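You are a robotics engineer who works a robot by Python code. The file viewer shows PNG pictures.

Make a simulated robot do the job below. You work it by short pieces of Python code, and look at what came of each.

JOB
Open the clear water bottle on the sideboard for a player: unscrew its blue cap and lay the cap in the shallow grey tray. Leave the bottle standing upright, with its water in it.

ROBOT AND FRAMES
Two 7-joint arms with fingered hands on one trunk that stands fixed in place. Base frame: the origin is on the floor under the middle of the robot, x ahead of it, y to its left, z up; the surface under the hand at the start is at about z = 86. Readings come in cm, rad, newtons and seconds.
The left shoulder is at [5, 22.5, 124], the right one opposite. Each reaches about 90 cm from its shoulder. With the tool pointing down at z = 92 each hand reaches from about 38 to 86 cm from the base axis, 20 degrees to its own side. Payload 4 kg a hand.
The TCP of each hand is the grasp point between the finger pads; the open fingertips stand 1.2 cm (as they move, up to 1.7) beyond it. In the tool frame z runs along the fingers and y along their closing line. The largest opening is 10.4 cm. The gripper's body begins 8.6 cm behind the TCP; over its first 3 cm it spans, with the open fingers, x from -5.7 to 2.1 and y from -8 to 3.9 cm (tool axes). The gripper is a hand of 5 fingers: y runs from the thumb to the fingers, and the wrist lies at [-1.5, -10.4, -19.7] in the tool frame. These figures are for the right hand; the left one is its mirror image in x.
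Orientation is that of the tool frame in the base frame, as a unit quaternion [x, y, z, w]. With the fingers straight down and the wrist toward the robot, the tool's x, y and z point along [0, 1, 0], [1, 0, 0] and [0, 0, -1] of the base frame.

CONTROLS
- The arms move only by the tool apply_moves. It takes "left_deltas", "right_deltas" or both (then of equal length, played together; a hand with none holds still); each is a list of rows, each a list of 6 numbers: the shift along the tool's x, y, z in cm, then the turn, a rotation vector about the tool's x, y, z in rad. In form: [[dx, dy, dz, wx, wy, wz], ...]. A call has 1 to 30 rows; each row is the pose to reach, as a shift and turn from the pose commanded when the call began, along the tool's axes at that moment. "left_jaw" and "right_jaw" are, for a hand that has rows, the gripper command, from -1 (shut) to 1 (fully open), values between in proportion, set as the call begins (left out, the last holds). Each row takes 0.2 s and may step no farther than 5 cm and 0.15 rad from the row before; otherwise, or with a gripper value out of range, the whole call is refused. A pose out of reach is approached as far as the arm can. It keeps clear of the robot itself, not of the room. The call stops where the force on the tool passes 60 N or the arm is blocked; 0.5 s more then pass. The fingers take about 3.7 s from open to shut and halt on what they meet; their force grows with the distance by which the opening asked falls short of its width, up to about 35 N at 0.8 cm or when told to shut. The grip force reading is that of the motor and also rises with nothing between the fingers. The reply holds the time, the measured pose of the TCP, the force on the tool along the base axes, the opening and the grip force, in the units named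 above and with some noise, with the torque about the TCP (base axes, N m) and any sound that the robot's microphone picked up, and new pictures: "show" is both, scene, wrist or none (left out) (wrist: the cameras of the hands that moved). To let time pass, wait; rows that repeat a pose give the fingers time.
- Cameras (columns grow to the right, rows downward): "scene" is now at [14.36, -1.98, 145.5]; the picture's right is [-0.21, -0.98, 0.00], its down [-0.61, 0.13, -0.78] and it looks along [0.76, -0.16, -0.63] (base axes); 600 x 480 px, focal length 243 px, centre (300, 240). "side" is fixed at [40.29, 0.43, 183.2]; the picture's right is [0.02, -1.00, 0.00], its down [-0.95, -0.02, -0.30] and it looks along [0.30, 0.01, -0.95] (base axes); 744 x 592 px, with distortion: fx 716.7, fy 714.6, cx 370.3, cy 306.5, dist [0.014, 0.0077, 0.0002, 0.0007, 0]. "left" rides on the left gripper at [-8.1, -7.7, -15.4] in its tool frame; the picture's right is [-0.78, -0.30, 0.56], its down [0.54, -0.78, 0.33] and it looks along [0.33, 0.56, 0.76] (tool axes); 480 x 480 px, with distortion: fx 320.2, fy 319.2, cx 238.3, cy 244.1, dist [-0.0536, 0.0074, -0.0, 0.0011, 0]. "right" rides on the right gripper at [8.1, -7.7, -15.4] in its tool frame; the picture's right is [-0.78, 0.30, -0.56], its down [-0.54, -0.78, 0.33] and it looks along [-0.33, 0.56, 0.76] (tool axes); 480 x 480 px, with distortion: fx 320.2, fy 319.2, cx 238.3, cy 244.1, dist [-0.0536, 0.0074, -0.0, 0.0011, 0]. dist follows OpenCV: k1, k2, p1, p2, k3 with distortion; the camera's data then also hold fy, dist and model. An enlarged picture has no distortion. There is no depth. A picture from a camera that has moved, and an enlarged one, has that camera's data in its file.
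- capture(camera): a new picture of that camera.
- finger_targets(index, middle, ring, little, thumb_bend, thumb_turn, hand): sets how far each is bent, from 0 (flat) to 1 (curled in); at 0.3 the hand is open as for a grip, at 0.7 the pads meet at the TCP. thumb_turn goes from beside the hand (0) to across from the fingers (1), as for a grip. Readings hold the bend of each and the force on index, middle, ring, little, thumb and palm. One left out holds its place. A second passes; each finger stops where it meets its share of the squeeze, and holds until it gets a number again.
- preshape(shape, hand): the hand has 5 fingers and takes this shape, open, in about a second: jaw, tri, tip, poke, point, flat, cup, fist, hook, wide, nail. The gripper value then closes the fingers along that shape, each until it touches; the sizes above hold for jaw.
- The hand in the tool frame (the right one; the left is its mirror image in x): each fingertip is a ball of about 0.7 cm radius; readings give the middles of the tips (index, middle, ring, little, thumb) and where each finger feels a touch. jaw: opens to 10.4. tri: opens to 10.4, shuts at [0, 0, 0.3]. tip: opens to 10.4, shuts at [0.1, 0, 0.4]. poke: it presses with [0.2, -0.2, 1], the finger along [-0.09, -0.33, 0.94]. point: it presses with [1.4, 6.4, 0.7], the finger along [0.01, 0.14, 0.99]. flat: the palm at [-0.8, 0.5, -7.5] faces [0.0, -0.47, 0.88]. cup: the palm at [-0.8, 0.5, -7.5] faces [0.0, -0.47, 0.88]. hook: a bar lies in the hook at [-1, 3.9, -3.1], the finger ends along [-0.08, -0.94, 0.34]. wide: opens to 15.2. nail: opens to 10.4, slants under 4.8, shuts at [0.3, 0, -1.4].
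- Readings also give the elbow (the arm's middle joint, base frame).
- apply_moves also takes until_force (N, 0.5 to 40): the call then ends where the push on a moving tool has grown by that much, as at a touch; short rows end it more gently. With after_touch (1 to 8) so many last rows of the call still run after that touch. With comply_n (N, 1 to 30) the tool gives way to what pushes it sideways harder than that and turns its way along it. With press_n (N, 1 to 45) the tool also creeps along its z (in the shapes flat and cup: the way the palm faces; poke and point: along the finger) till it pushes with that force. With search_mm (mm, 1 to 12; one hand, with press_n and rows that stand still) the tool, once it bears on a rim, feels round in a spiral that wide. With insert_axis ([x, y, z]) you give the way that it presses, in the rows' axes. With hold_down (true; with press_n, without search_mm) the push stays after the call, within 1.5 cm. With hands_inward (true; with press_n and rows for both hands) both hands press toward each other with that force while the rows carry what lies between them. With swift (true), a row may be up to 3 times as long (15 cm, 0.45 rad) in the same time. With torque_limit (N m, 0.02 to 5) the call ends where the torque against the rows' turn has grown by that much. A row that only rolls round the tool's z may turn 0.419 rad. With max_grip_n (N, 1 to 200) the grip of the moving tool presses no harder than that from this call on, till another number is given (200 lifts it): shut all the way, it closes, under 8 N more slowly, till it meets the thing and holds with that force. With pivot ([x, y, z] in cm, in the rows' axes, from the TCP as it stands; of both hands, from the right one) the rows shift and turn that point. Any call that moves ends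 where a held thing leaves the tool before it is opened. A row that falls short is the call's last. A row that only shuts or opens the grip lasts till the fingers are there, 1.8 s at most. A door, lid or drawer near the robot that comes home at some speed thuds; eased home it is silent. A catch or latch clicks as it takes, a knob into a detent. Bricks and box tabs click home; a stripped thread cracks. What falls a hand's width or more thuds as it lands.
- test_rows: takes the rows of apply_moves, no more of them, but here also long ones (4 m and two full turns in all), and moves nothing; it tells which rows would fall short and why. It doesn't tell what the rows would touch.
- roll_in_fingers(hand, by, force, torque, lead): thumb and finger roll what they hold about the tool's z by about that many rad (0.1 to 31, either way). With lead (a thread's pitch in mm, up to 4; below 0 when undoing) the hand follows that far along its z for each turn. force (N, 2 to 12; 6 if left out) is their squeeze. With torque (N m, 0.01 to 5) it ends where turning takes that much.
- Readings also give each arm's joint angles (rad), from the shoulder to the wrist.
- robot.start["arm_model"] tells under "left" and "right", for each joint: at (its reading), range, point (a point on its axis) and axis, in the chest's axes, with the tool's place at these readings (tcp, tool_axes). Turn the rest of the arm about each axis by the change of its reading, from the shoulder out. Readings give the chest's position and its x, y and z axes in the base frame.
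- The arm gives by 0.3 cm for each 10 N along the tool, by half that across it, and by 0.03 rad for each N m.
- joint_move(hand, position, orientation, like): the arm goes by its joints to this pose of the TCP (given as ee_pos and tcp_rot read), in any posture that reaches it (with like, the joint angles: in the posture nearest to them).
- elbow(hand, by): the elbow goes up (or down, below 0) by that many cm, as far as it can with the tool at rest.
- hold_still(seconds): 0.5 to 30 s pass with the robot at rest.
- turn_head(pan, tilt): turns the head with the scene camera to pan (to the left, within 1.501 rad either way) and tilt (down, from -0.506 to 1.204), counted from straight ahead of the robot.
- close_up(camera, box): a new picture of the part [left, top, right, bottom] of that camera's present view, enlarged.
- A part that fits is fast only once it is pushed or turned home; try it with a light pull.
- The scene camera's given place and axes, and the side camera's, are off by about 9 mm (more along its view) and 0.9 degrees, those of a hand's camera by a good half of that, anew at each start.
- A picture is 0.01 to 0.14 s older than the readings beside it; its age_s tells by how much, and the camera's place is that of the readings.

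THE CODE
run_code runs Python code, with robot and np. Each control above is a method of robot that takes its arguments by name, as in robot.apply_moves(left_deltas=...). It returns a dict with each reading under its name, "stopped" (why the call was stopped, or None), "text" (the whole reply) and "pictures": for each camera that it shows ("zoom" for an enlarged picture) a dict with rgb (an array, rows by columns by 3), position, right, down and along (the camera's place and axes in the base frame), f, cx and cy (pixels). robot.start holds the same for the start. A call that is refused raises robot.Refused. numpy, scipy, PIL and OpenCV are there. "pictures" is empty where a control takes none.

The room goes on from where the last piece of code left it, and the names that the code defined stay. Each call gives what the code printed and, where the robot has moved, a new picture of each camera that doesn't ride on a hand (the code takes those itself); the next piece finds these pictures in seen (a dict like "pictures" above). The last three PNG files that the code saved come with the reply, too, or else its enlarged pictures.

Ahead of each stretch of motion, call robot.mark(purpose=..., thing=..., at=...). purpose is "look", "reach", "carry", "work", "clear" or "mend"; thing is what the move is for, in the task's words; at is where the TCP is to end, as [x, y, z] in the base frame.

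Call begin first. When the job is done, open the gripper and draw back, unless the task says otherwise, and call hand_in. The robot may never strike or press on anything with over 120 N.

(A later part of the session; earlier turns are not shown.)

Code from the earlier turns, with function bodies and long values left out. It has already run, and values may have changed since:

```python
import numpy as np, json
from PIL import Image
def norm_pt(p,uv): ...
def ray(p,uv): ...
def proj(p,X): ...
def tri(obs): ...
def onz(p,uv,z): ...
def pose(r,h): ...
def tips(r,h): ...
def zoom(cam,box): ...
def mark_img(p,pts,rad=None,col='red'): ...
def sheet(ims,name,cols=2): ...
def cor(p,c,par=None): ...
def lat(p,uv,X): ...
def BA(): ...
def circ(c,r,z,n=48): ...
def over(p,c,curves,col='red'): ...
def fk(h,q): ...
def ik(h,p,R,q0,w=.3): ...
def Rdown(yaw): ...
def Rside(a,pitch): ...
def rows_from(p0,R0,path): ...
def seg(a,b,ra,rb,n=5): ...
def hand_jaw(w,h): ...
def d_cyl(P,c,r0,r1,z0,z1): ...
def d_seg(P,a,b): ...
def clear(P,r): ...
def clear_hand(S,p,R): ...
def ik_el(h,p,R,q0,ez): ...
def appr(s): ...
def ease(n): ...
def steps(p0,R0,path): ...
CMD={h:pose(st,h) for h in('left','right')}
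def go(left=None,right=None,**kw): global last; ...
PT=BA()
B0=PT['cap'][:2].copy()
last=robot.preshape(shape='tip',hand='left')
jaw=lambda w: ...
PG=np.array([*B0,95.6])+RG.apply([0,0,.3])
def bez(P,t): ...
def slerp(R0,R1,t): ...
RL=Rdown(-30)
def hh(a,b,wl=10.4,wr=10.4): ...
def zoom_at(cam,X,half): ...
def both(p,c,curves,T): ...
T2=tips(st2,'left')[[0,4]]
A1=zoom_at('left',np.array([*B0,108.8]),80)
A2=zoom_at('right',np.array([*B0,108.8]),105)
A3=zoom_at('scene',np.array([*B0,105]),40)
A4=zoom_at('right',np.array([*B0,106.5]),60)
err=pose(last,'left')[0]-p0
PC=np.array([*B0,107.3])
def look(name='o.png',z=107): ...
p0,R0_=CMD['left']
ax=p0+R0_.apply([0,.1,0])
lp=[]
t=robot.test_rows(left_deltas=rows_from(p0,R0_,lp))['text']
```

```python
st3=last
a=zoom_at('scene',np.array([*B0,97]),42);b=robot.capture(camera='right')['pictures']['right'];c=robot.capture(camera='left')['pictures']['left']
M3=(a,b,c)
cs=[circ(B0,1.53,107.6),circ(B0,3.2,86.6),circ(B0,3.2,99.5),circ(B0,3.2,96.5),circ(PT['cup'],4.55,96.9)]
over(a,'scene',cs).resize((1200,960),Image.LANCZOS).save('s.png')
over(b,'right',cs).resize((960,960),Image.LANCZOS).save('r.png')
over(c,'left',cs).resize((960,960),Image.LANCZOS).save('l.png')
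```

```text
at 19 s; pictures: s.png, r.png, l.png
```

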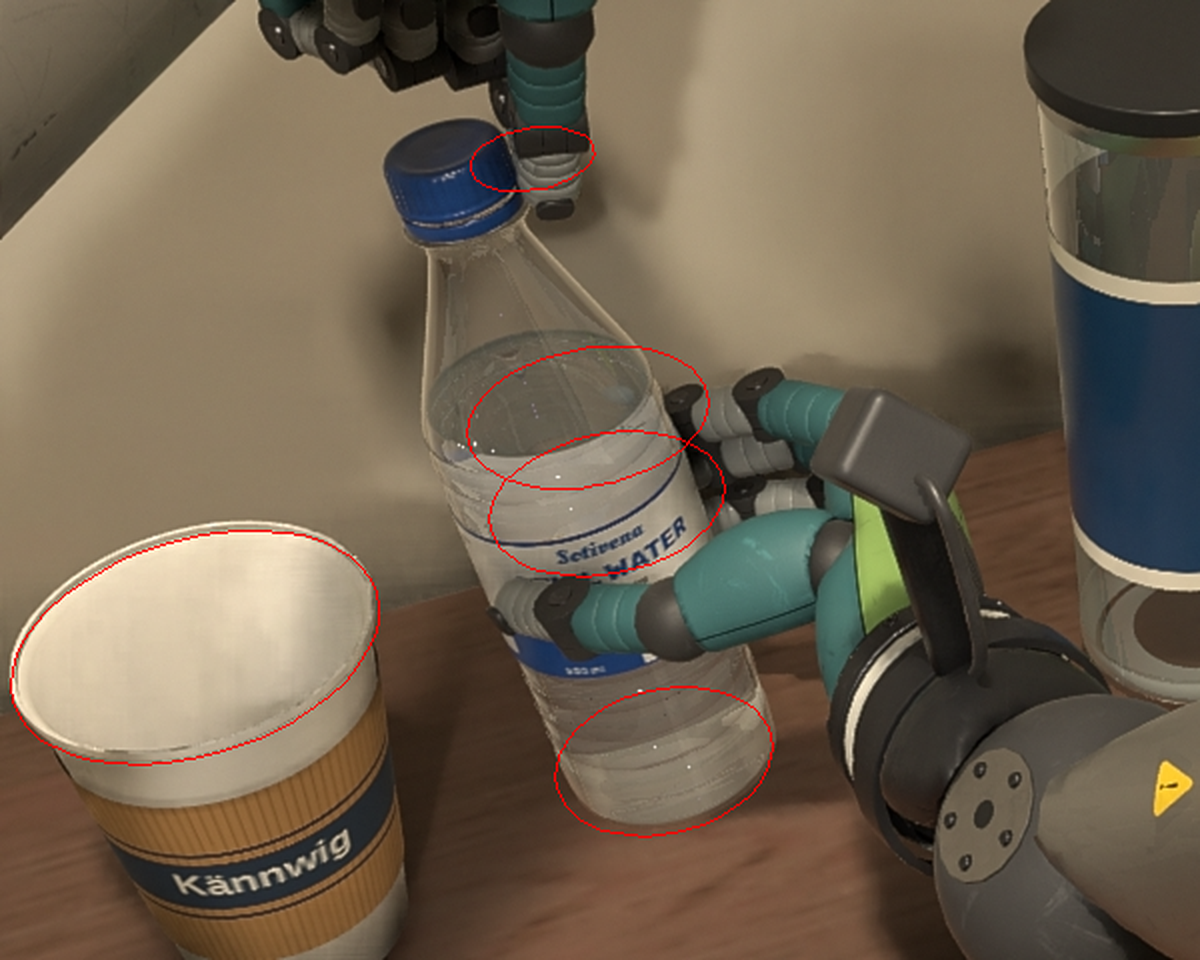

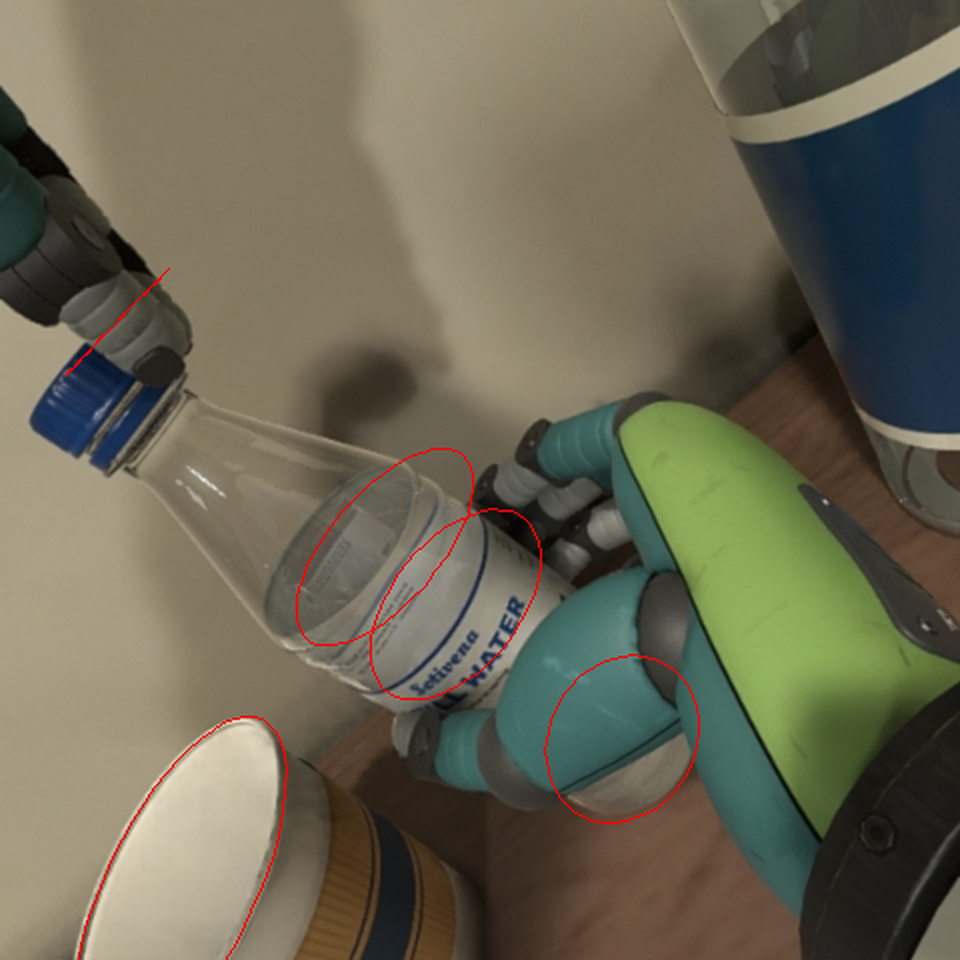

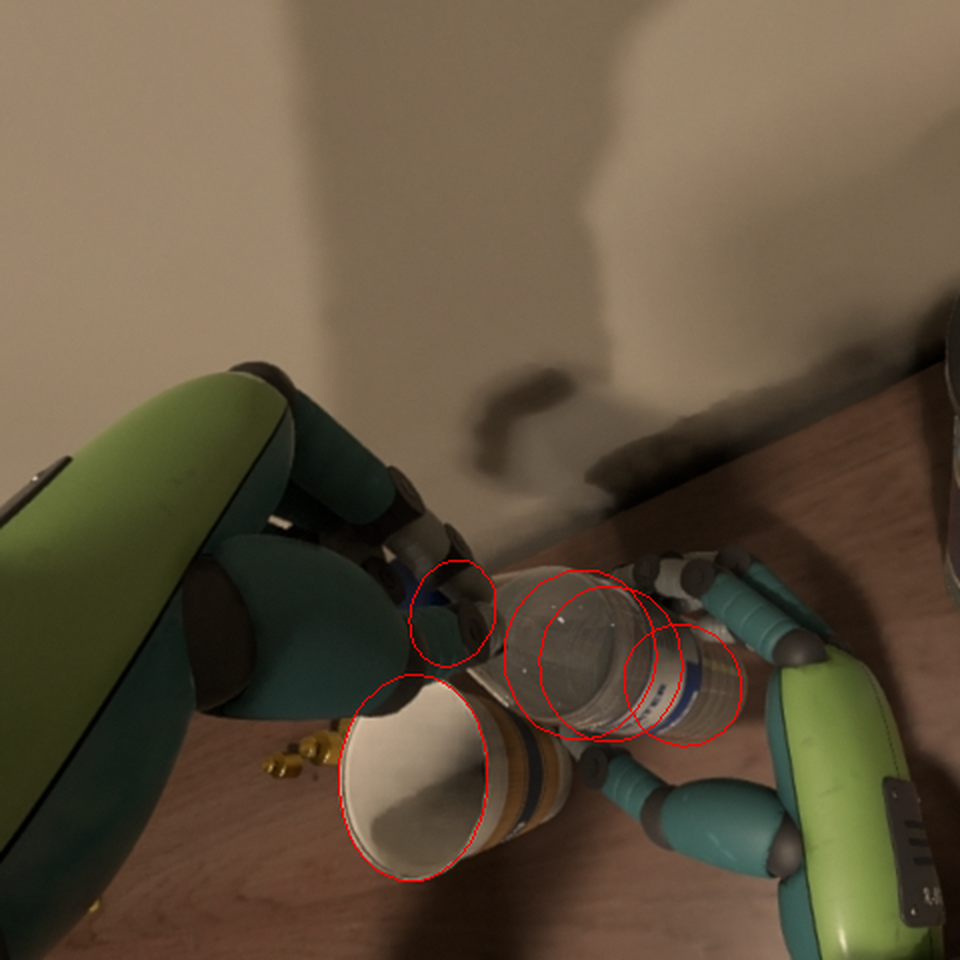

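```python
from scipy.ndimage import map_coordinates
capT,e=tri([(cor(M3[0],'scene'),(443/2,147/2)),(cor(M3[1],'right'),(60/2,376/2))]);print(capT,e)
axis=capT-np.array([*B0,86.3]);axis/=np.linalg.norm(axis);print(axis,np.degrees(np.arccos(axis[2])))
def rect(p,c,top,axis,w=2.2,up=.6,dn=3,s=180):
    q=cor(p,c);v=top-q['position'];r=np.cross(v,axis);r/=np.linalg.norm(r)
    U,V=np.meshgrid(np.arange(-w,w,1/s),np.arange(up,-dn,-1/s))
    X=top+U[...,None]*r+V[...,None]*axis-q['position']
    z=X@q['along'];u=X@q['right']/z*q['f']+q['cx'];vv=X@q['down']/z*q['f']+q['cy']
    return Image.fromarray(np.stack([map_coordinates(p['rgb'][...,k],[vv,u],order=1) for k in range(3)],-1))
N1=zoom_at('right',capT-axis*1.3,55)
sheet([rect(A4,'right',np.array([*B0,107.6]),np.array([0,0,1.])),rect(N1,'right',capT,axis)],'o.png')
```

```text
[ 77.81   8.73 107.78] [0.14, 0.14]
[0.03 0.1  0.99] 6.165582973684105
at 19 s; pictures: o.png
```

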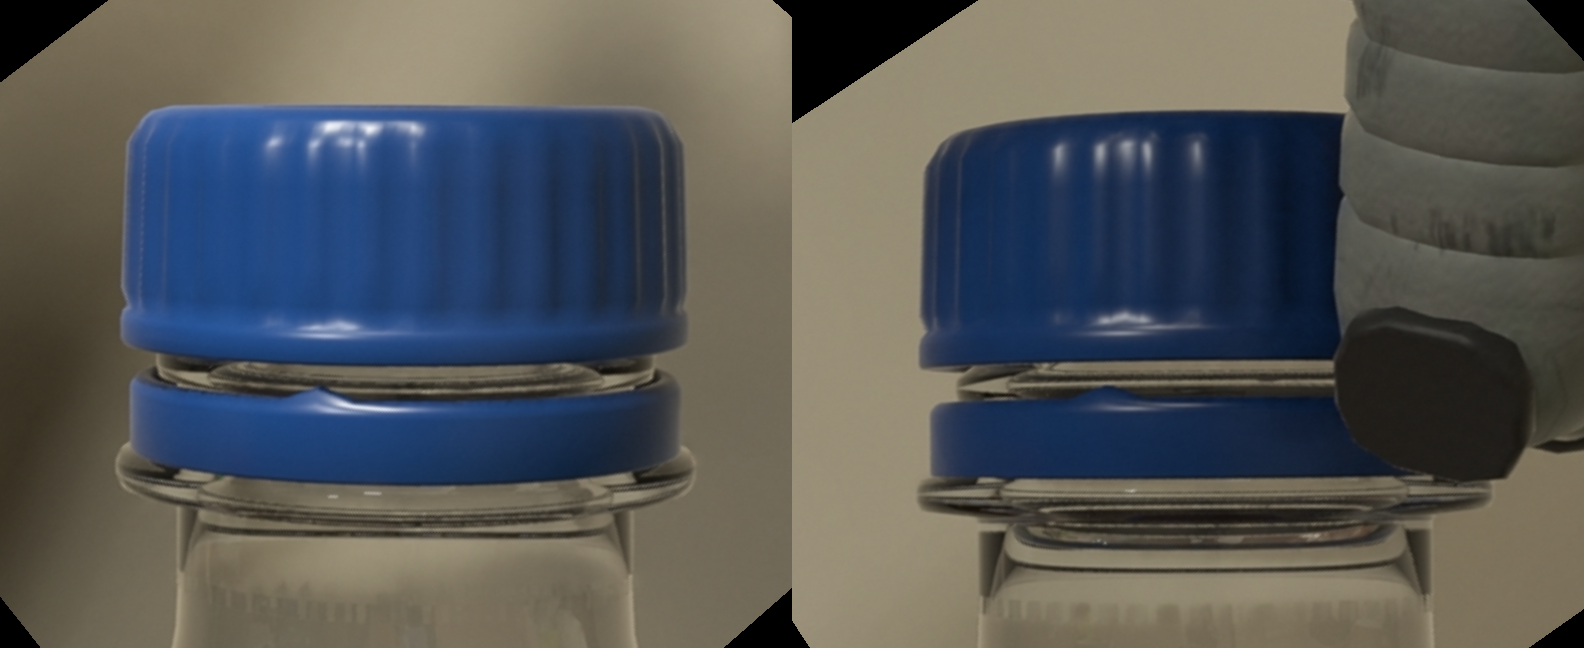

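```python
p0,R0_=CMD['left'];PH=np.array([*B0,110.6])
lp=[(p0+(PH-p0)*min(1,t*1.6),slerp(R0_,Rdown(-30),t**1.5)) for t in ease(12)]
print(steps(p0,R0_,lp))
robot.mark(purpose='mend',thing='blue cap',at=PH.tolist())
go(left=lp,left_jaw=jaw(6))
robot.mark(purpose='mend',thing='clear water bottle',at=PG.tolist())
go(right=[CMD['right']],right_jaw=jaw(7.7))
def three(cs):
    a=zoom_at('scene',np.array([*B0,97]),42);b=robot.capture(camera='right')['pictures']['right'];c=zoom_at('left',np.array([*B0,99]),130)
    over(a,'scene',cs).resize((1200,960),Image.LANCZOS).save('s.png')
    over(b,'right',cs).resize((960,960),Image.LANCZOS).save('r.png')
    over(c,'left',cs).resize((960,960),Image.LANCZOS).save('l.png');return a,b,c
M4=three(cs)
```

```text
(np.float64(0.5), 0.117)
left err [ 0.15 -0.02 -0.17] [-0.1  -0.06  0.36]
time: 21.9
left_ee_pos: [77.42, 6.46, 110.43]
left_tcp_rot: [0.865, 0.503, 0.0, 0.001]
left_contact_force: [0.5, 0.1, -0.2]
left_torque: [-0.02, 0.0, 0.01]
left_gripper_width: 6.4
left_grasp_force: 0.1
left_shape: tip
left_bend: [0.46, 0.93, 0.95, 0.96, 0.44, 1.0]
left_finger forces: [0.0, 0.1, 0.0, 0.0, 0.1, 0.0]
left_fingertips: [[-0.01, 3.72, 0.39], [0.98, -0.31, -4.71], [2.58, -0.83, -5.58], [3.57, -0.85, -6.19], [0.01, -3.83, 0.36]]
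left_joint angles: [1.456, 0.136, -0.929, 0.726, 1.042, -1.23, -0.059]
left_elbow: [39.8, 25.72, 121.32]
right_ee_pos: [77.58, 6.79, 95.45]
right_tcp_rot: [0.684, 0.393, 0.534, -0.305]
right_contact_force: [0.3, -0.6, -0.4]
right_torque: [-0.09, 0.0, 0.0]
right_gripper_width: 4.88
right_grasp_force: 22.4
right_shape: jaw
right_bend: [0.51, 0.5, 0.51, 0.56, 0.55, 1.0]
right_finger forces: [11.7, 5.9, 3.3, 0.0, 20.0, 0.1]
right_fingertips: [[0.62, 3.23, 0.44], [-1.11, 3.29, 0.44], [-2.76, 3.28, -0.06], [-4.29, 2.7, -1.19], [0.01, -3.62, 0.33]]
right_touch: [[0.54, 2.78, 0.41], [-1.07, 2.82, 0.39], [-2.76, 2.83, -0.05], -, [-0.03, -3.13, 0.31]]
right_joint angles: [1.386, 0.11, -2.128, 0.979, -0.422, -0.59, -2.505]
right_elbow: [39.33, -24.69, 116.65]
left joints allow a turn about the tool's z of: [0.349, -1.222]
chest position: [0.11, -0.02, 123.95]
chest axes: [[1.0, 0.0, -0.0001], [0.0, 1.0, 0.0], [0.0001, 0.0, 1.0]]
head pan, tilt: [-0.209, 0.677]
right err [ 0.16  0.08 -0.01] [-0.06 -0.08 -0.24]
time: 23.2
left_ee_pos: [77.4, 6.43, 110.44]
left_tcp_rot: [0.865, 0.503, 0.0, 0.001]
left_contact_force: [0.5, -0.1, 0.3]
left_mean force: [0.19, 0.04, -0.01]
left_torque: [0.03, 0.01, -0.05]
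left_gripper_width: 6.4
left_grasp_force: 0.2
left_shape: tip
left_bend: [0.46, 0.93, 0.95, 0.96, 0.44, 1.0]
left_finger forces: [0.1, 0.1, 0.0, 0.1, 0.1, 0.0]
left_fingertips: [[-0.01, 3.72, 0.39], [0.98, -0.31, -4.71], [2.58, -0.83, -5.58], [3.57, -0.85, -6.19], [0.01, -3.83, 0.36]]
left_joint angles: [1.456, 0.136, -0.929, 0.726, 1.042, -1.23, -0.056]
left_elbow: [39.8, 25.72, 121.32]
right_ee_pos: [77.57, 6.81, 95.52]
right_tcp_rot: [0.683, 0.393, 0.534, -0.306]
right_contact_force: [-0.3, -0.2, 0.0]
right_mean force: [0.12, -0.44, -0.48]
right_torque: [0.02, -0.03, -0.03]
right_gripper_width: 7.82
right_grasp_force: 0.0
right_shape: jaw
right_bend: [0.4, 0.4, 0.4, 0.41, 0.4, 0.99]
right_finger forces: [0.0, 0.0, 0.0, 0.1, 0.1, 0.0]
right_fingertips: [[0.62, 4.44, 0.41], [-1.07, 4.6, 0.39], [-2.77, 4.61, -0.02], [-4.38, 4.68, -1.44], [-0.05, -4.7, 0.29]]
right_joint angles: [1.386, 0.112, -2.126, 0.979, -0.424, -0.59, -2.503]
right_elbow: [39.33, -24.69, 116.65]
right joints allow a turn about the tool's z of: [0.698, -0.873]
chest position: [0.09, -0.02, 123.95]
chest axes: [[1.0, 0.0, 0.0], [0.0, 1.0, 0.0], [0.0, 0.0, 1.0]]
head pan, tilt: [-0.209, 0.677]
at 23 s; pictures: scene, side, s.png, r.png, l.png
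```

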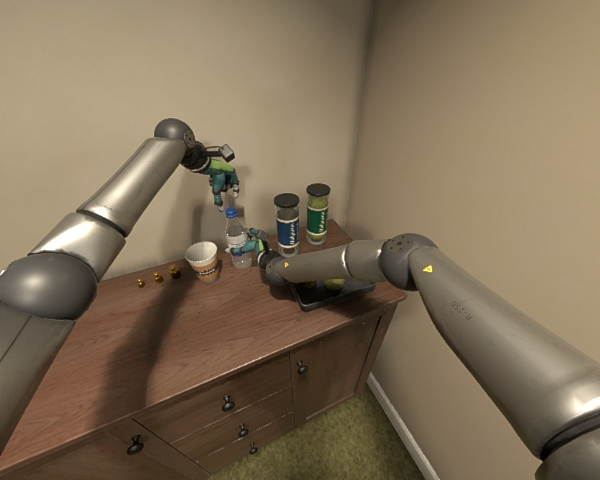

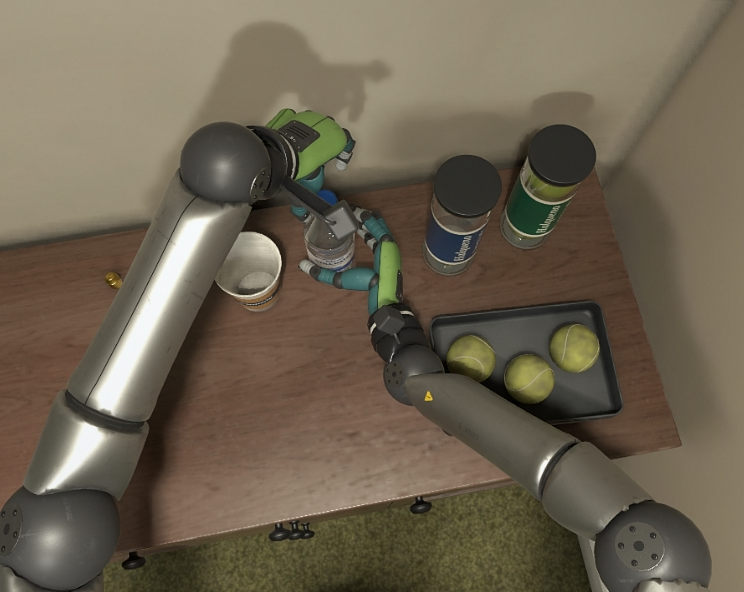

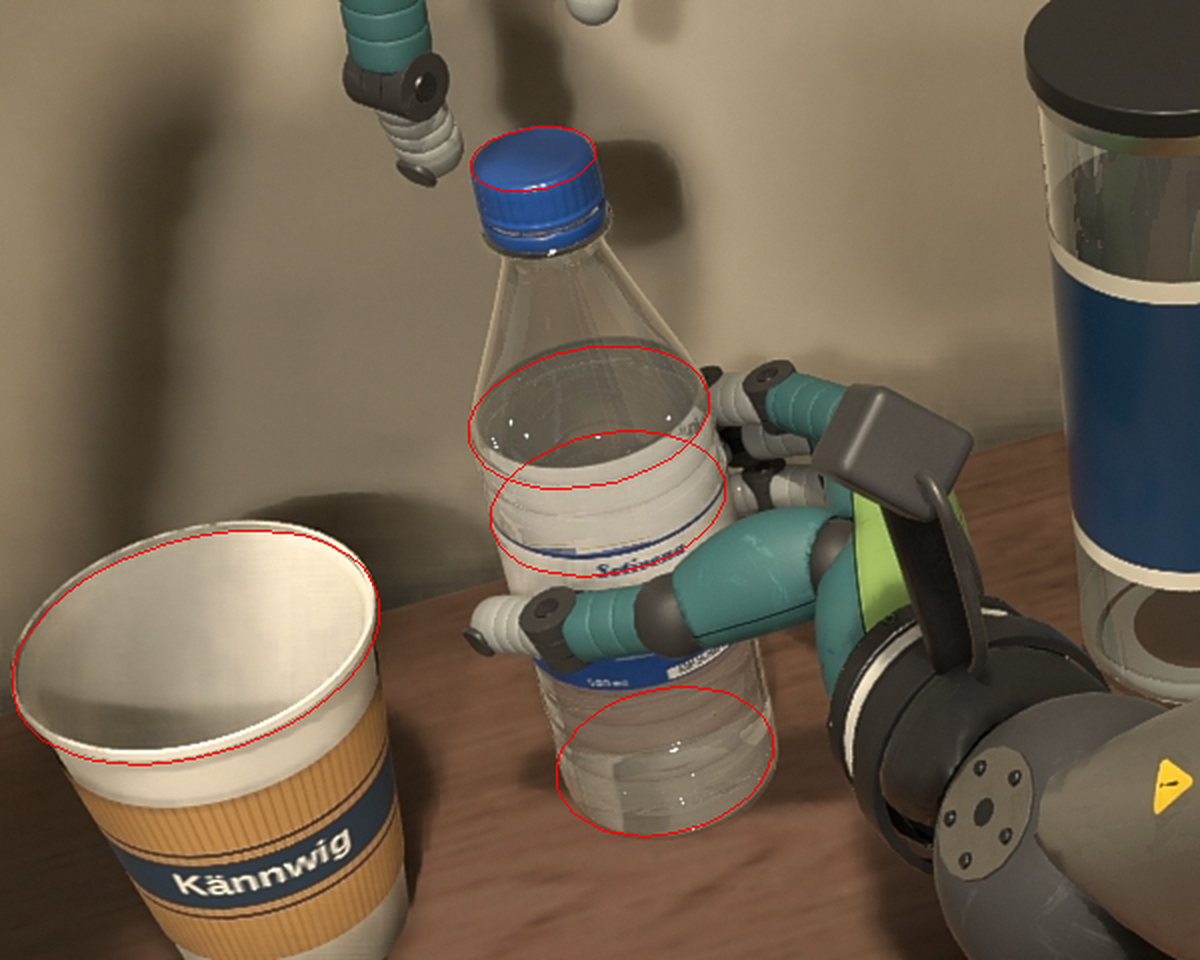

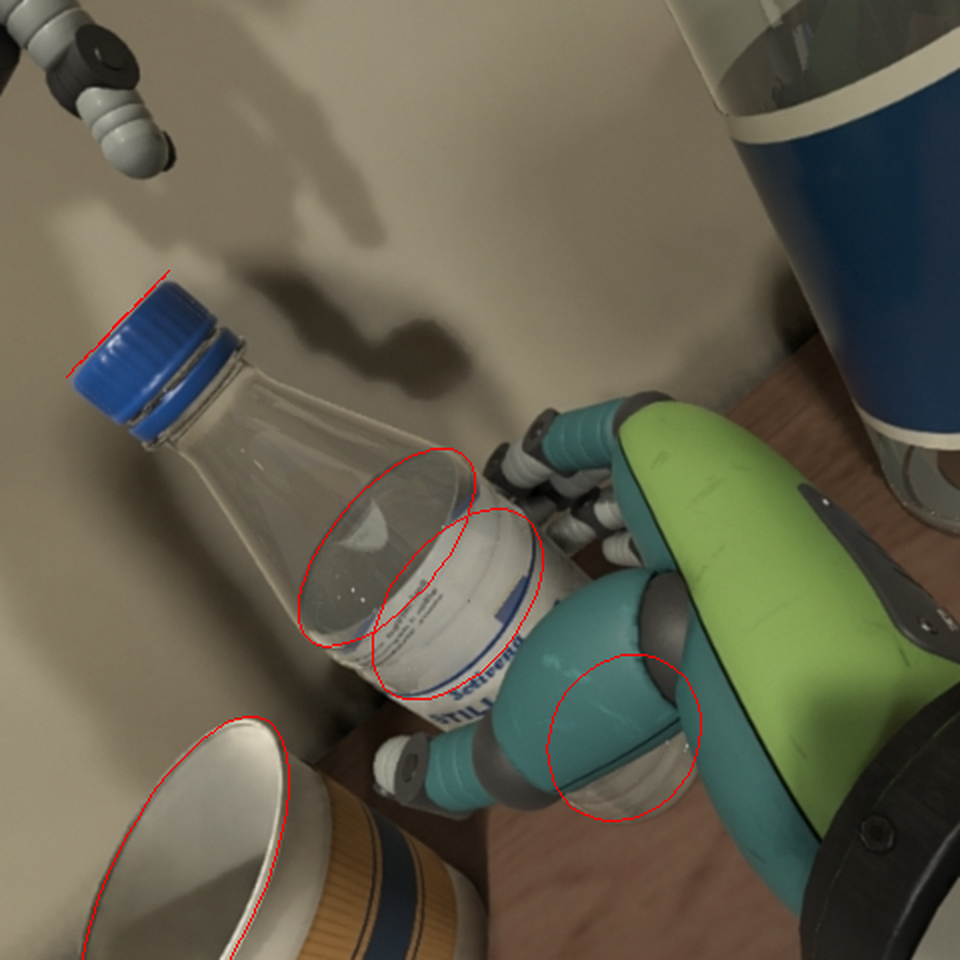

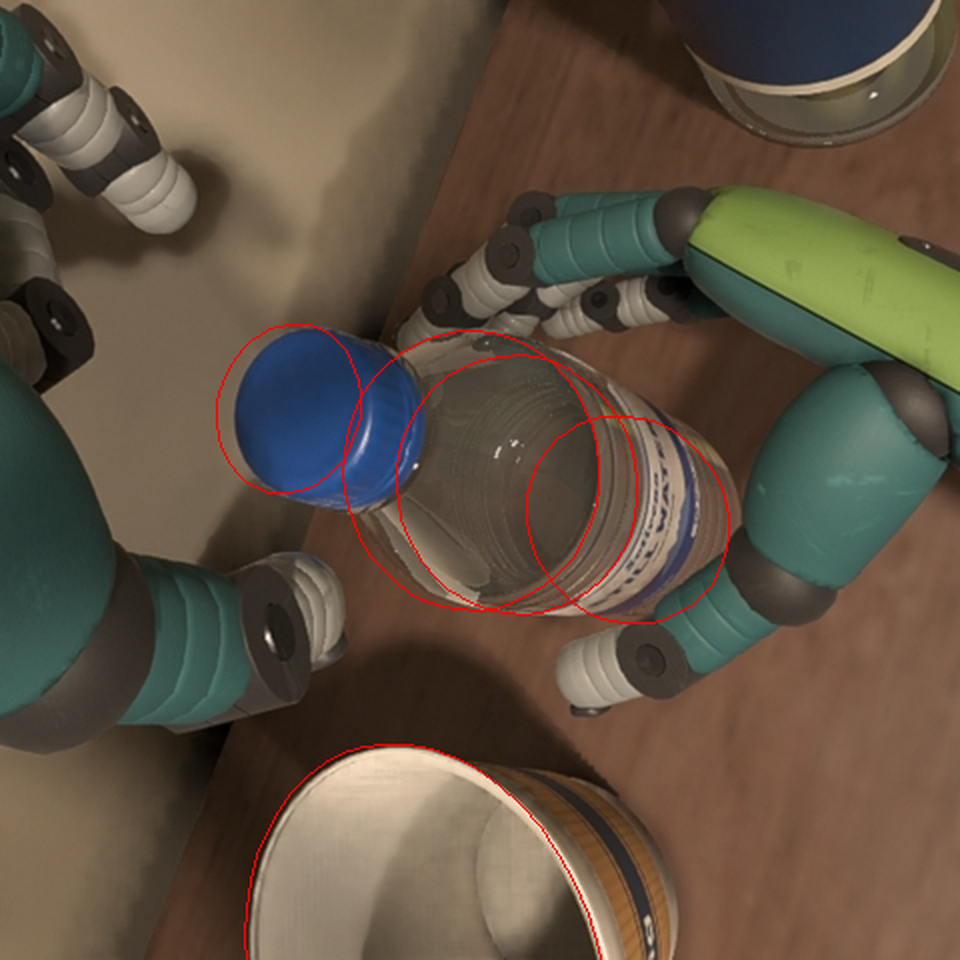

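```python
st4=last
capT,e=tri([(cor(M4[0],'scene'),(535/2,157/2)),(cor(M4[1],'right'),(119/2,328/2)),(cor(M4[2],'left'),(298/2,410/2))]);print(capT,e)
B0=capT[:2].copy()
pR,RR=pose(st4,'right')
def on_tool(pic,c,uv,x):
    o,d=ray(cor(pic,c),uv);o=RR.inv().apply(o-pR);d=RR.inv().apply(d);return o+d*(x-o[0])/d[0]
J={}
for n,uv,x,rp in[('tip',(592,672),0,36),('ip',(650,658),1.,36),('mcp',(782,573),.3,50),('meta',(838,475),.5,82),('i_dip',(440,298),1.3,22),('i_pip',(512,255),1.5,28),('i_mcp',(692,224),1,36)]:
    X=on_tool(M4[2],'left',np.array(uv)/2,x);W=pR+RR.apply(X);r=rp/2/M4[2]['f']*((W-M4[2]['position'])@M4[2]['along']);J[n]=(X,r);print(n,X,round(r,2))
print('bottle in tool',RR.inv().apply(np.array([*B0,95.6])-pR))
for a,dz,dy in[(60,1.6,0),(60,2,-.2),(66,1.8,-.2),(66,2.2,-.3)]:
    R=Rside(a,12);p=np.array([*B0,95.9])+R.apply([0,dy,dz])
    print(a,dz,dy,p,{n:clear((p+R.apply(X))[None],r)['bottle'] for n,(X,r) in J.items()},clear_hand(hand_jaw(7.8,'right'),p,R))
```

```text
[ 77.08   6.42 107.61] [0.12, 0.09, 0.06]
tip [ 0.   -4.72 -0.01] 0.88
ip [ 1.   -5.06 -2.12] 0.82
mcp [ 0.3  -4.56 -5.52] 1.1
meta [ 0.5  -3.37 -7.74] 1.76
i_dip [ 1.3   4.93 -1.32] 0.61
i_pip [ 1.5   4.6  -3.92] 0.74
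i_mcp [ 1.    2.75 -8.15] 0.86
bottle in tool [-0.06 -0.23 -0.58]
60 1.6 0 [77.86  7.78 95.57] {'tip': 0.9, 'ip': 1.0, 'mcp': 1.6, 'meta': 1.8, 'i_dip': 1.1, 'i_pip': 1.1, 'i_mcp': 2.7} {'cup': 1.1, 'bottle': 0.1, 'tube': 4.5, 'balls': 4.3, 'table': 4.6, 'wall': 5.3, 'tray': 5.4}
60 2 -0.2 [77.89  8.22 95.48] {'tip': 1.2, 'ip': 1.2, 'mcp': 1.5, 'meta': 1.6, 'i_dip': 1.0, 'i_pip': 0.7, 'i_mcp': 2.3} {'cup': 0.7, 'bottle': 0.3, 'tube': 4.9, 'balls': 4.6, 'table': 4.6, 'wall': 5.2, 'tray': 5.6}
66 1.8 -0.2 [77.61  8.11 95.53] {'tip': 1.1, 'ip': 1.2, 'mcp': 1.7, 'meta': 1.8, 'i_dip': 1.0, 'i_pip': 0.8, 'i_mcp': 2.5} {'cup': 1.1, 'bottle': 0.3, 'tube': 4.3, 'balls': 2.9, 'table': 4.6, 'wall': 5.2, 'tray': 4.8}
66 2.2 -0.3 [77.68  8.51 95.44] {'tip': 1.4, 'ip': 1.3, 'mcp': 1.5, 'meta': 1.5, 'i_dip': 1.0, 'i_pip': 0.6, 'i_mcp': 2.1} {'cup': 0.7, 'bottle': 0.3, 'tube': 4.6, 'balls': 3.1, 'table': 4.5, 'wall': 5.1, 'tray': 4.8}
at 23 s; pictures: none, as the robot has not moved
```

```python
B0=np.array([77.15,6.42])
RG=Rside(66,12);PG=np.array([*B0,95.9])+RG.apply([0,.05,2.45])
p0,R0_=CMD['right'];err=pR-p0
rp=[(p0+(PG-.6*err-p0)*t,slerp(R0_,RG,t)) for t in ease(6)]
print(clear_hand(hand_jaw(7,'right'),PG,RG))
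t=robot.test_rows(right_deltas=rows_from(p0,R0_,rp))['text'];print(t)
if t.startswith('every'):
    robot.mark(purpose='mend',thing='clear water bottle',at=PG.tolist())
    go(right=rp,right_jaw=jaw(7.0))
    if max(last['right_finger forces'])<2 and not last['stopped']:
        go(right=[CMD['right']],right_jaw=-1,max_grip_n=26)
cs=[circ(B0,1.53,107.6),circ(B0,3.2,86.6),circ(B0,3.2,99.5),circ(B0,3.2,96.5),circ(PT['cup'],4.55,96.9)]
M5=three(cs)
```

```text
{'cup': 1.0, 'bottle': -0.3, 'tube': 4.5, 'balls': 3.0, 'table': 4.5, 'wall': 4.9, 'tray': 4.8}
every row is in reach
right fingertips at the last pose, as now bent (base frame): [[82.5, 7.3, 95.9], [82.5, 6.9, 94.3], [82.2, 6.2, 92.7], [81.6, 4.6, 91.5], [74.0, 10.8, 95.3]]
right err [ 0.17  0.19 -0.05] [-0.21  0.04 -0.38]
time: 24.9
left_ee_pos: [77.4, 6.42, 110.45]
left_tcp_rot: [0.865, 0.503, 0.001, 0.0]
left_contact_force: [0.2, 0.1, 0.1]
left_torque: [-0.01, 0.02, -0.02]
left_gripper_width: 6.4
left_grasp_force: 0.0
left_shape: tip
left_bend: [0.46, 0.93, 0.95, 0.96, 0.44, 1.0]
left_finger forces: [0.1, 0.1, 0.0, 0.0, 0.1, 0.1]
left_fingertips: [[-0.01, 3.72, 0.39], [0.98, -0.31, -4.71], [2.58, -0.83, -5.58], [3.57, -0.85, -6.19], [0.01, -3.83, 0.36]]
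left_joint angles: [1.456, 0.136, -0.929, 0.726, 1.042, -1.23, -0.058]
left_elbow: [39.8, 25.72, 121.32]
right_ee_pos: [78.25, 8.73, 95.35]
right_tcp_rot: [0.654, 0.422, 0.528, -0.34]
right_contact_force: [-0.3, -0.7, 0.4]
right_torque: [0.0, -0.03, 0.01]
right_gripper_width: 6.8
right_grasp_force: 0.2
right_shape: jaw
right_bend: [0.43, 0.43, 0.43, 0.44, 0.45, 0.99]
right_finger forces: [0.0, 0.0, 0.1, 0.0, 0.0, 0.0]
right_fingertips: [[0.63, 4.18, 0.43], [-1.11, 4.18, 0.46], [-2.8, 4.3, -0.07], [-4.28, 4.39, -1.34], [0.08, -4.2, 0.27]]
right_joint angles: [1.328, 0.075, -2.063, 0.831, -0.723, -0.456, -2.281]
right_elbow: [38.58, -23.3, 114.76]
right joints allow a turn about the tool's z of: [0.698, -0.524]
chest position: [0.09, -0.02, 123.95]
chest axes: [[1.0, 0.0, 0.0], [0.0, 1.0, 0.0], [0.0, 0.0, 1.0]]
head pan, tilt: [-0.209, 0.677]
right err [ 0.18  0.22 -0.06] [-0.07 -0.17 -0.41]
time: 27.2
left_ee_pos: [77.4, 6.44, 110.44]
left_tcp_rot: [0.865, 0.503, 0.0, 0.001]
left_contact_force: [-0.1, -0.4, -0.1]
left_mean force: [-0.05, -0.05, -0.08]
left_torque: [0.0, -0.01, -0.01]
left_gripper_width: 6.4
left_grasp_force: 0.1
left_shape: tip
left_bend: [0.46, 0.93, 0.95, 0.96, 0.44, 1.0]
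left_finger forces: [0.0, 0.0, 0.1, 0.0, 0.0, 0.0]
left_fingertips: [[-0.01, 3.72, 0.39], [0.98, -0.31, -4.71], [2.58, -0.83, -5.58], [3.57, -0.85, -6.19], [0.01, -3.83, 0.36]]
left_joint angles: [1.456, 0.136, -0.929, 0.726, 1.042, -1.23, -0.058]
left_elbow: [39.8, 25.72, 121.32]
right_ee_pos: [78.26, 8.76, 95.34]
right_tcp_rot: [0.653, 0.422, 0.53, -0.34]
right_contact_force: [1.3, 0.7, -0.3]
right_mean force: [0.21, 0.3, -0.06]
right_torque: [0.06, -0.07, 0.03]
right_gripper_width: 3.55
right_grasp_force: 26.0
right_shape: jaw
right_bend: [0.61, 0.61, 0.55, 0.52, 0.53, 1.0]
right_finger forces: [17.7, 6.3, 3.3, 1.6, 30.0, 0.1]
right_fingertips: [[0.68, 2.06, 0.31], [-1.07, 1.96, 0.43], [-2.74, 2.66, -0.01], [-4.17, 3.32, -1.24], [0.14, -2.55, 0.11]]
right_touch: [[0.75, 2.9, -2.39], [-1.11, 1.8, -0.24], [-2.66, 2.16, -0.26], [-4.35, 2.85, -1.26], [0.08, -3.05, -1.95]]
right_joint angles: [1.328, 0.073, -2.063, 0.831, -0.723, -0.457, -2.281]
right_elbow: [38.79, -23.18, 114.85]
right joints allow a turn about the tool's z of: [0.698, -0.524]
chest position: [0.1, -0.02, 123.95]
chest axes: [[1.0, 0.0, -0.0001], [0.0, 1.0, 0.0], [0.0001, 0.0, 1.0]]
head pan, tilt: [-0.209, 0.677]
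at 27 s; pictures: scene, side, s.png, r.png, l.png
```

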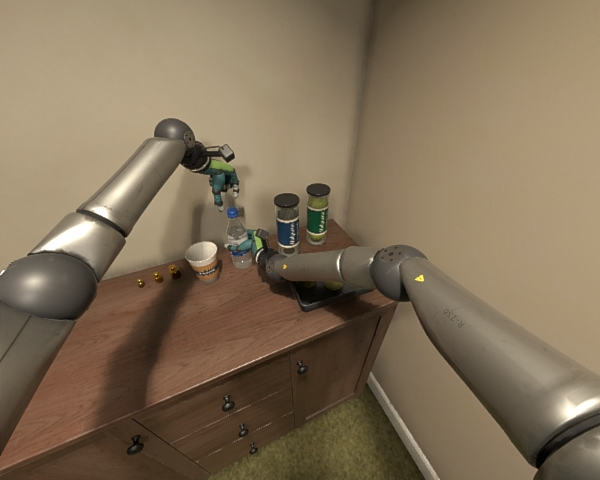

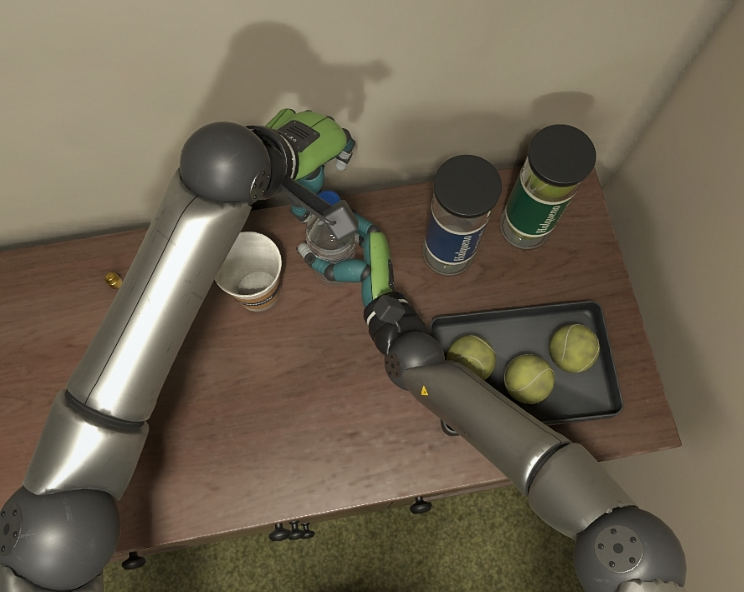

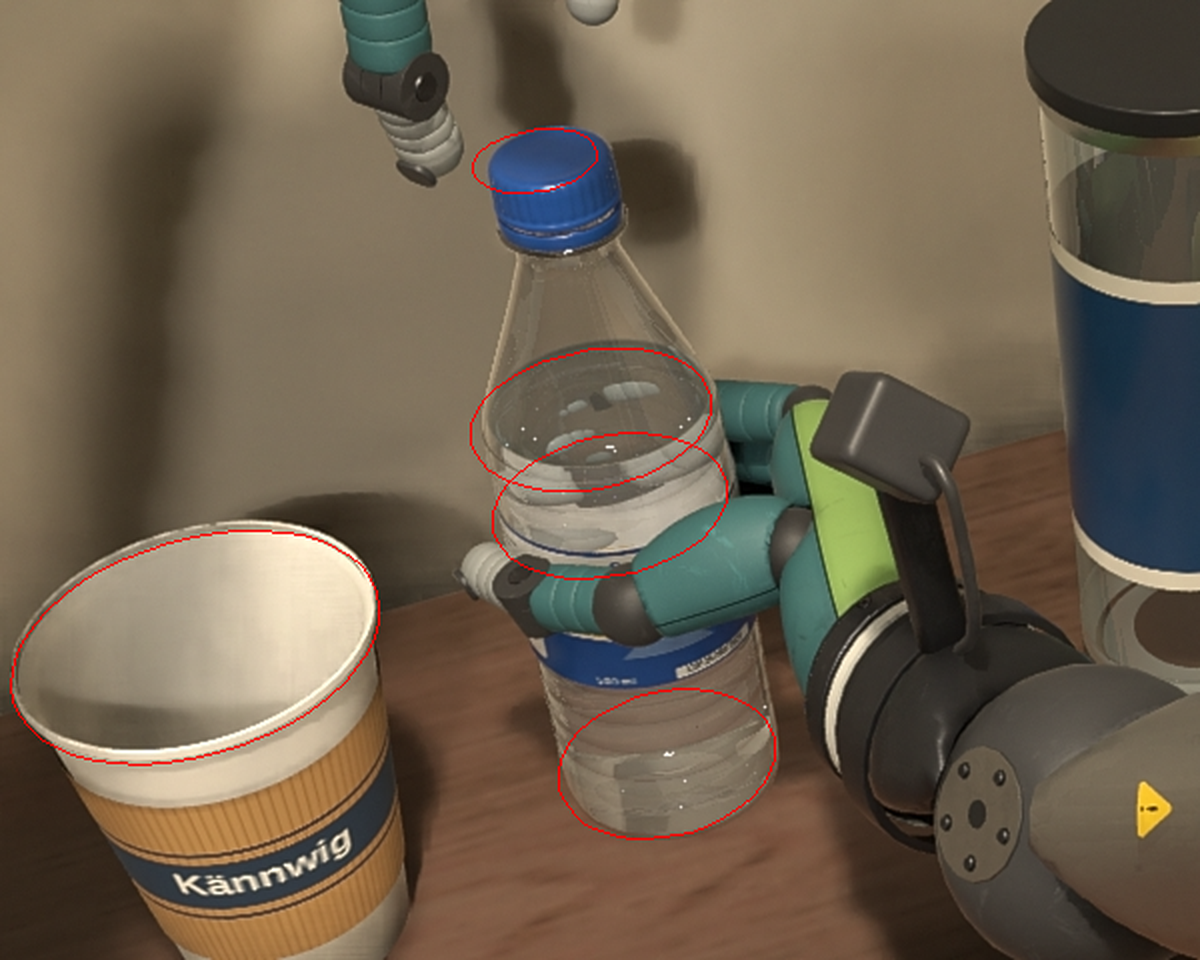

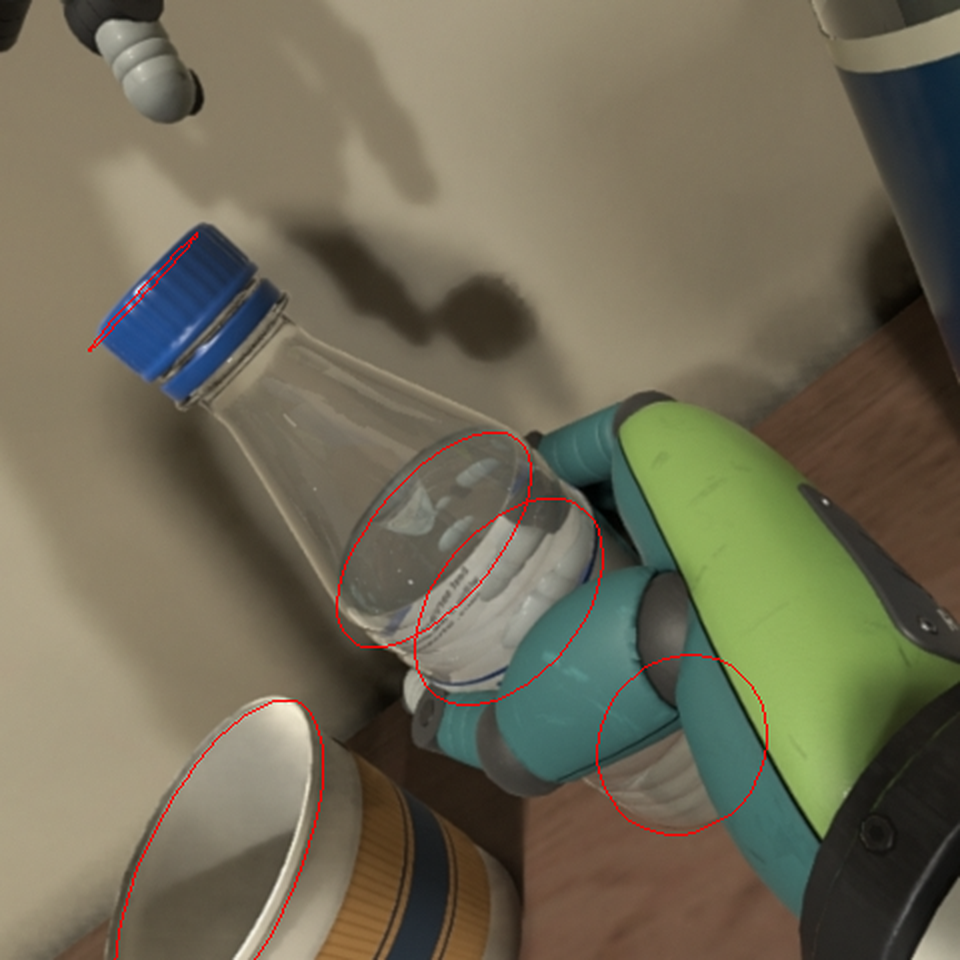

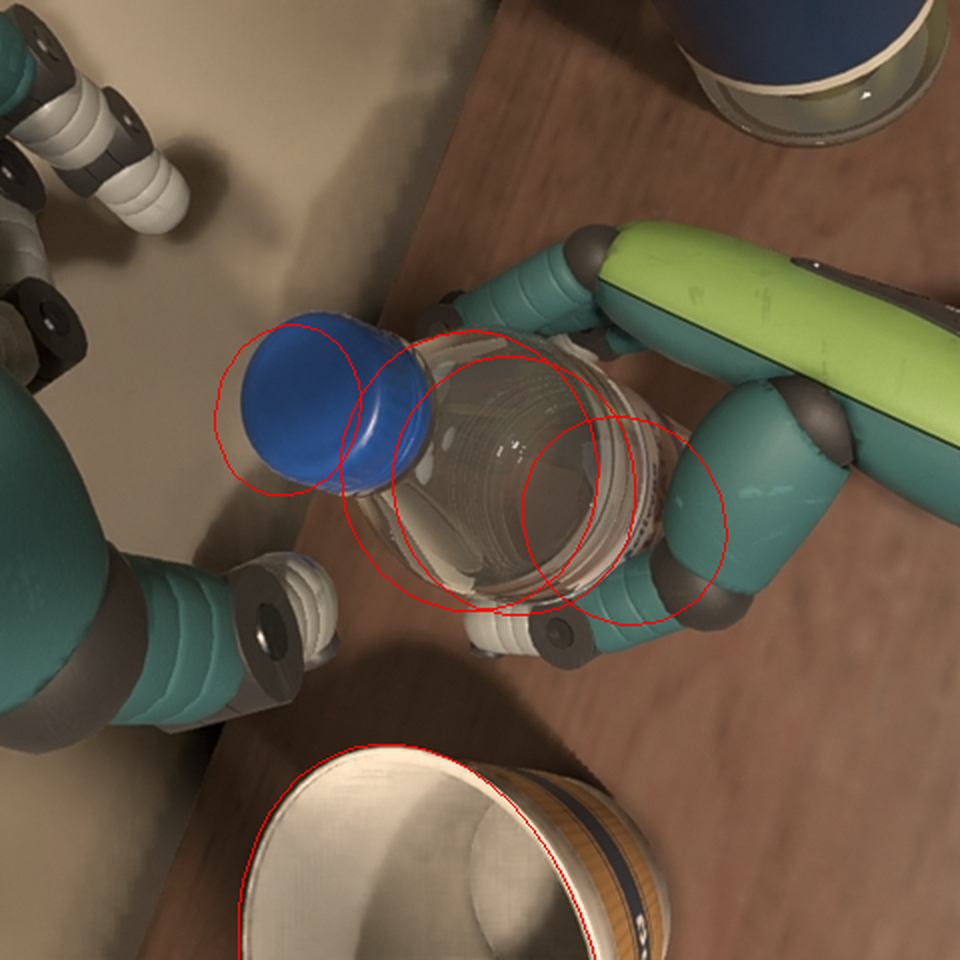

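```python
capT,e=tri([(cor(M5[0],'scene'),(550/2,155/2)),(cor(M5[1],'right'),(148/2,277/2)),(cor(M5[2],'left'),(306/2,393/2))]);print(capT,e)
robot.mark(purpose='reach',thing='blue cap',at=[*capT[:2].tolist(),107.35])
last=robot.preshape(shape='tri',hand='left');print(last['text'])
B0=capT[:2].copy()
V3=look(z=108)
```

```text
[ 76.93   5.98 107.74] [0.09, 0.04, 0.07]
time: 28.1
left_ee_pos: [77.4, 6.43, 110.44]
left_tcp_rot: [0.865, 0.503, 0.0, 0.001]
left_contact_force: [-1.2, 0.2, 0.2]
left_torque: [0.02, 0.0, 0.0]
left_gripper_width: 9.7
left_grasp_force: 0.1
left_shape: tri
left_bend: [0.3, 0.34, 0.95, 0.96, 0.34, 0.97]
left_finger forces: [0.0, 0.0, 0.0, 0.1, 0.0, 0.1]
left_fingertips: [[-0.82, 5.82, 0.33], [0.9, 5.27, 0.47], [2.58, -0.83, -5.58], [3.57, -0.85, -6.19], [-0.05, -5.83, 0.21]]
left_joint angles: [1.456, 0.136, -0.929, 0.726, 1.042, -1.23, -0.058]
left_elbow: [39.8, 25.72, 121.32]
right_ee_pos: [78.26, 8.78, 95.34]
right_tcp_rot: [0.653, 0.423, 0.53, -0.339]
right_contact_force: [1.4, 0.7, 0.2]
right_torque: [0.02, -0.16, 0.04]
right_gripper_width: 3.48
right_grasp_force: 26.0
right_shape: jaw
right_bend: [0.61, 0.62, 0.55, 0.52, 0.52, 1.0]
right_finger forces: [17.4, 6.3, 3.3, 3.1, 30.6, 0.1]
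right_fingertips: [[0.68, 2.06, 0.31], [-1.08, 1.85, 0.4], [-2.74, 2.66, -0.01], [-4.2, 3.35, -1.32], [0.13, -2.47, 0.32]]
right_touch: [[0.78, 2.9, -2.49], [-1.15, 1.76, -0.15], [-2.79, 2.24, -0.22], [-4.31, 2.77, -1.41], [0.07, -3.02, -1.95]]
right_joint angles: [1.326, 0.073, -2.063, 0.829, -0.73, -0.457, -2.278]
right_elbow: [38.79, -23.18, 114.85]
chest position: [0.1, -0.02, 123.95]
chest axes: [[1.0, 0.0, -0.0001], [0.0, 1.0, 0.0], [0.0001, 0.0, 1.0]]
head pan, tilt: [-0.209, 0.677]
at 28 s; pictures: scene, side, o.png
```

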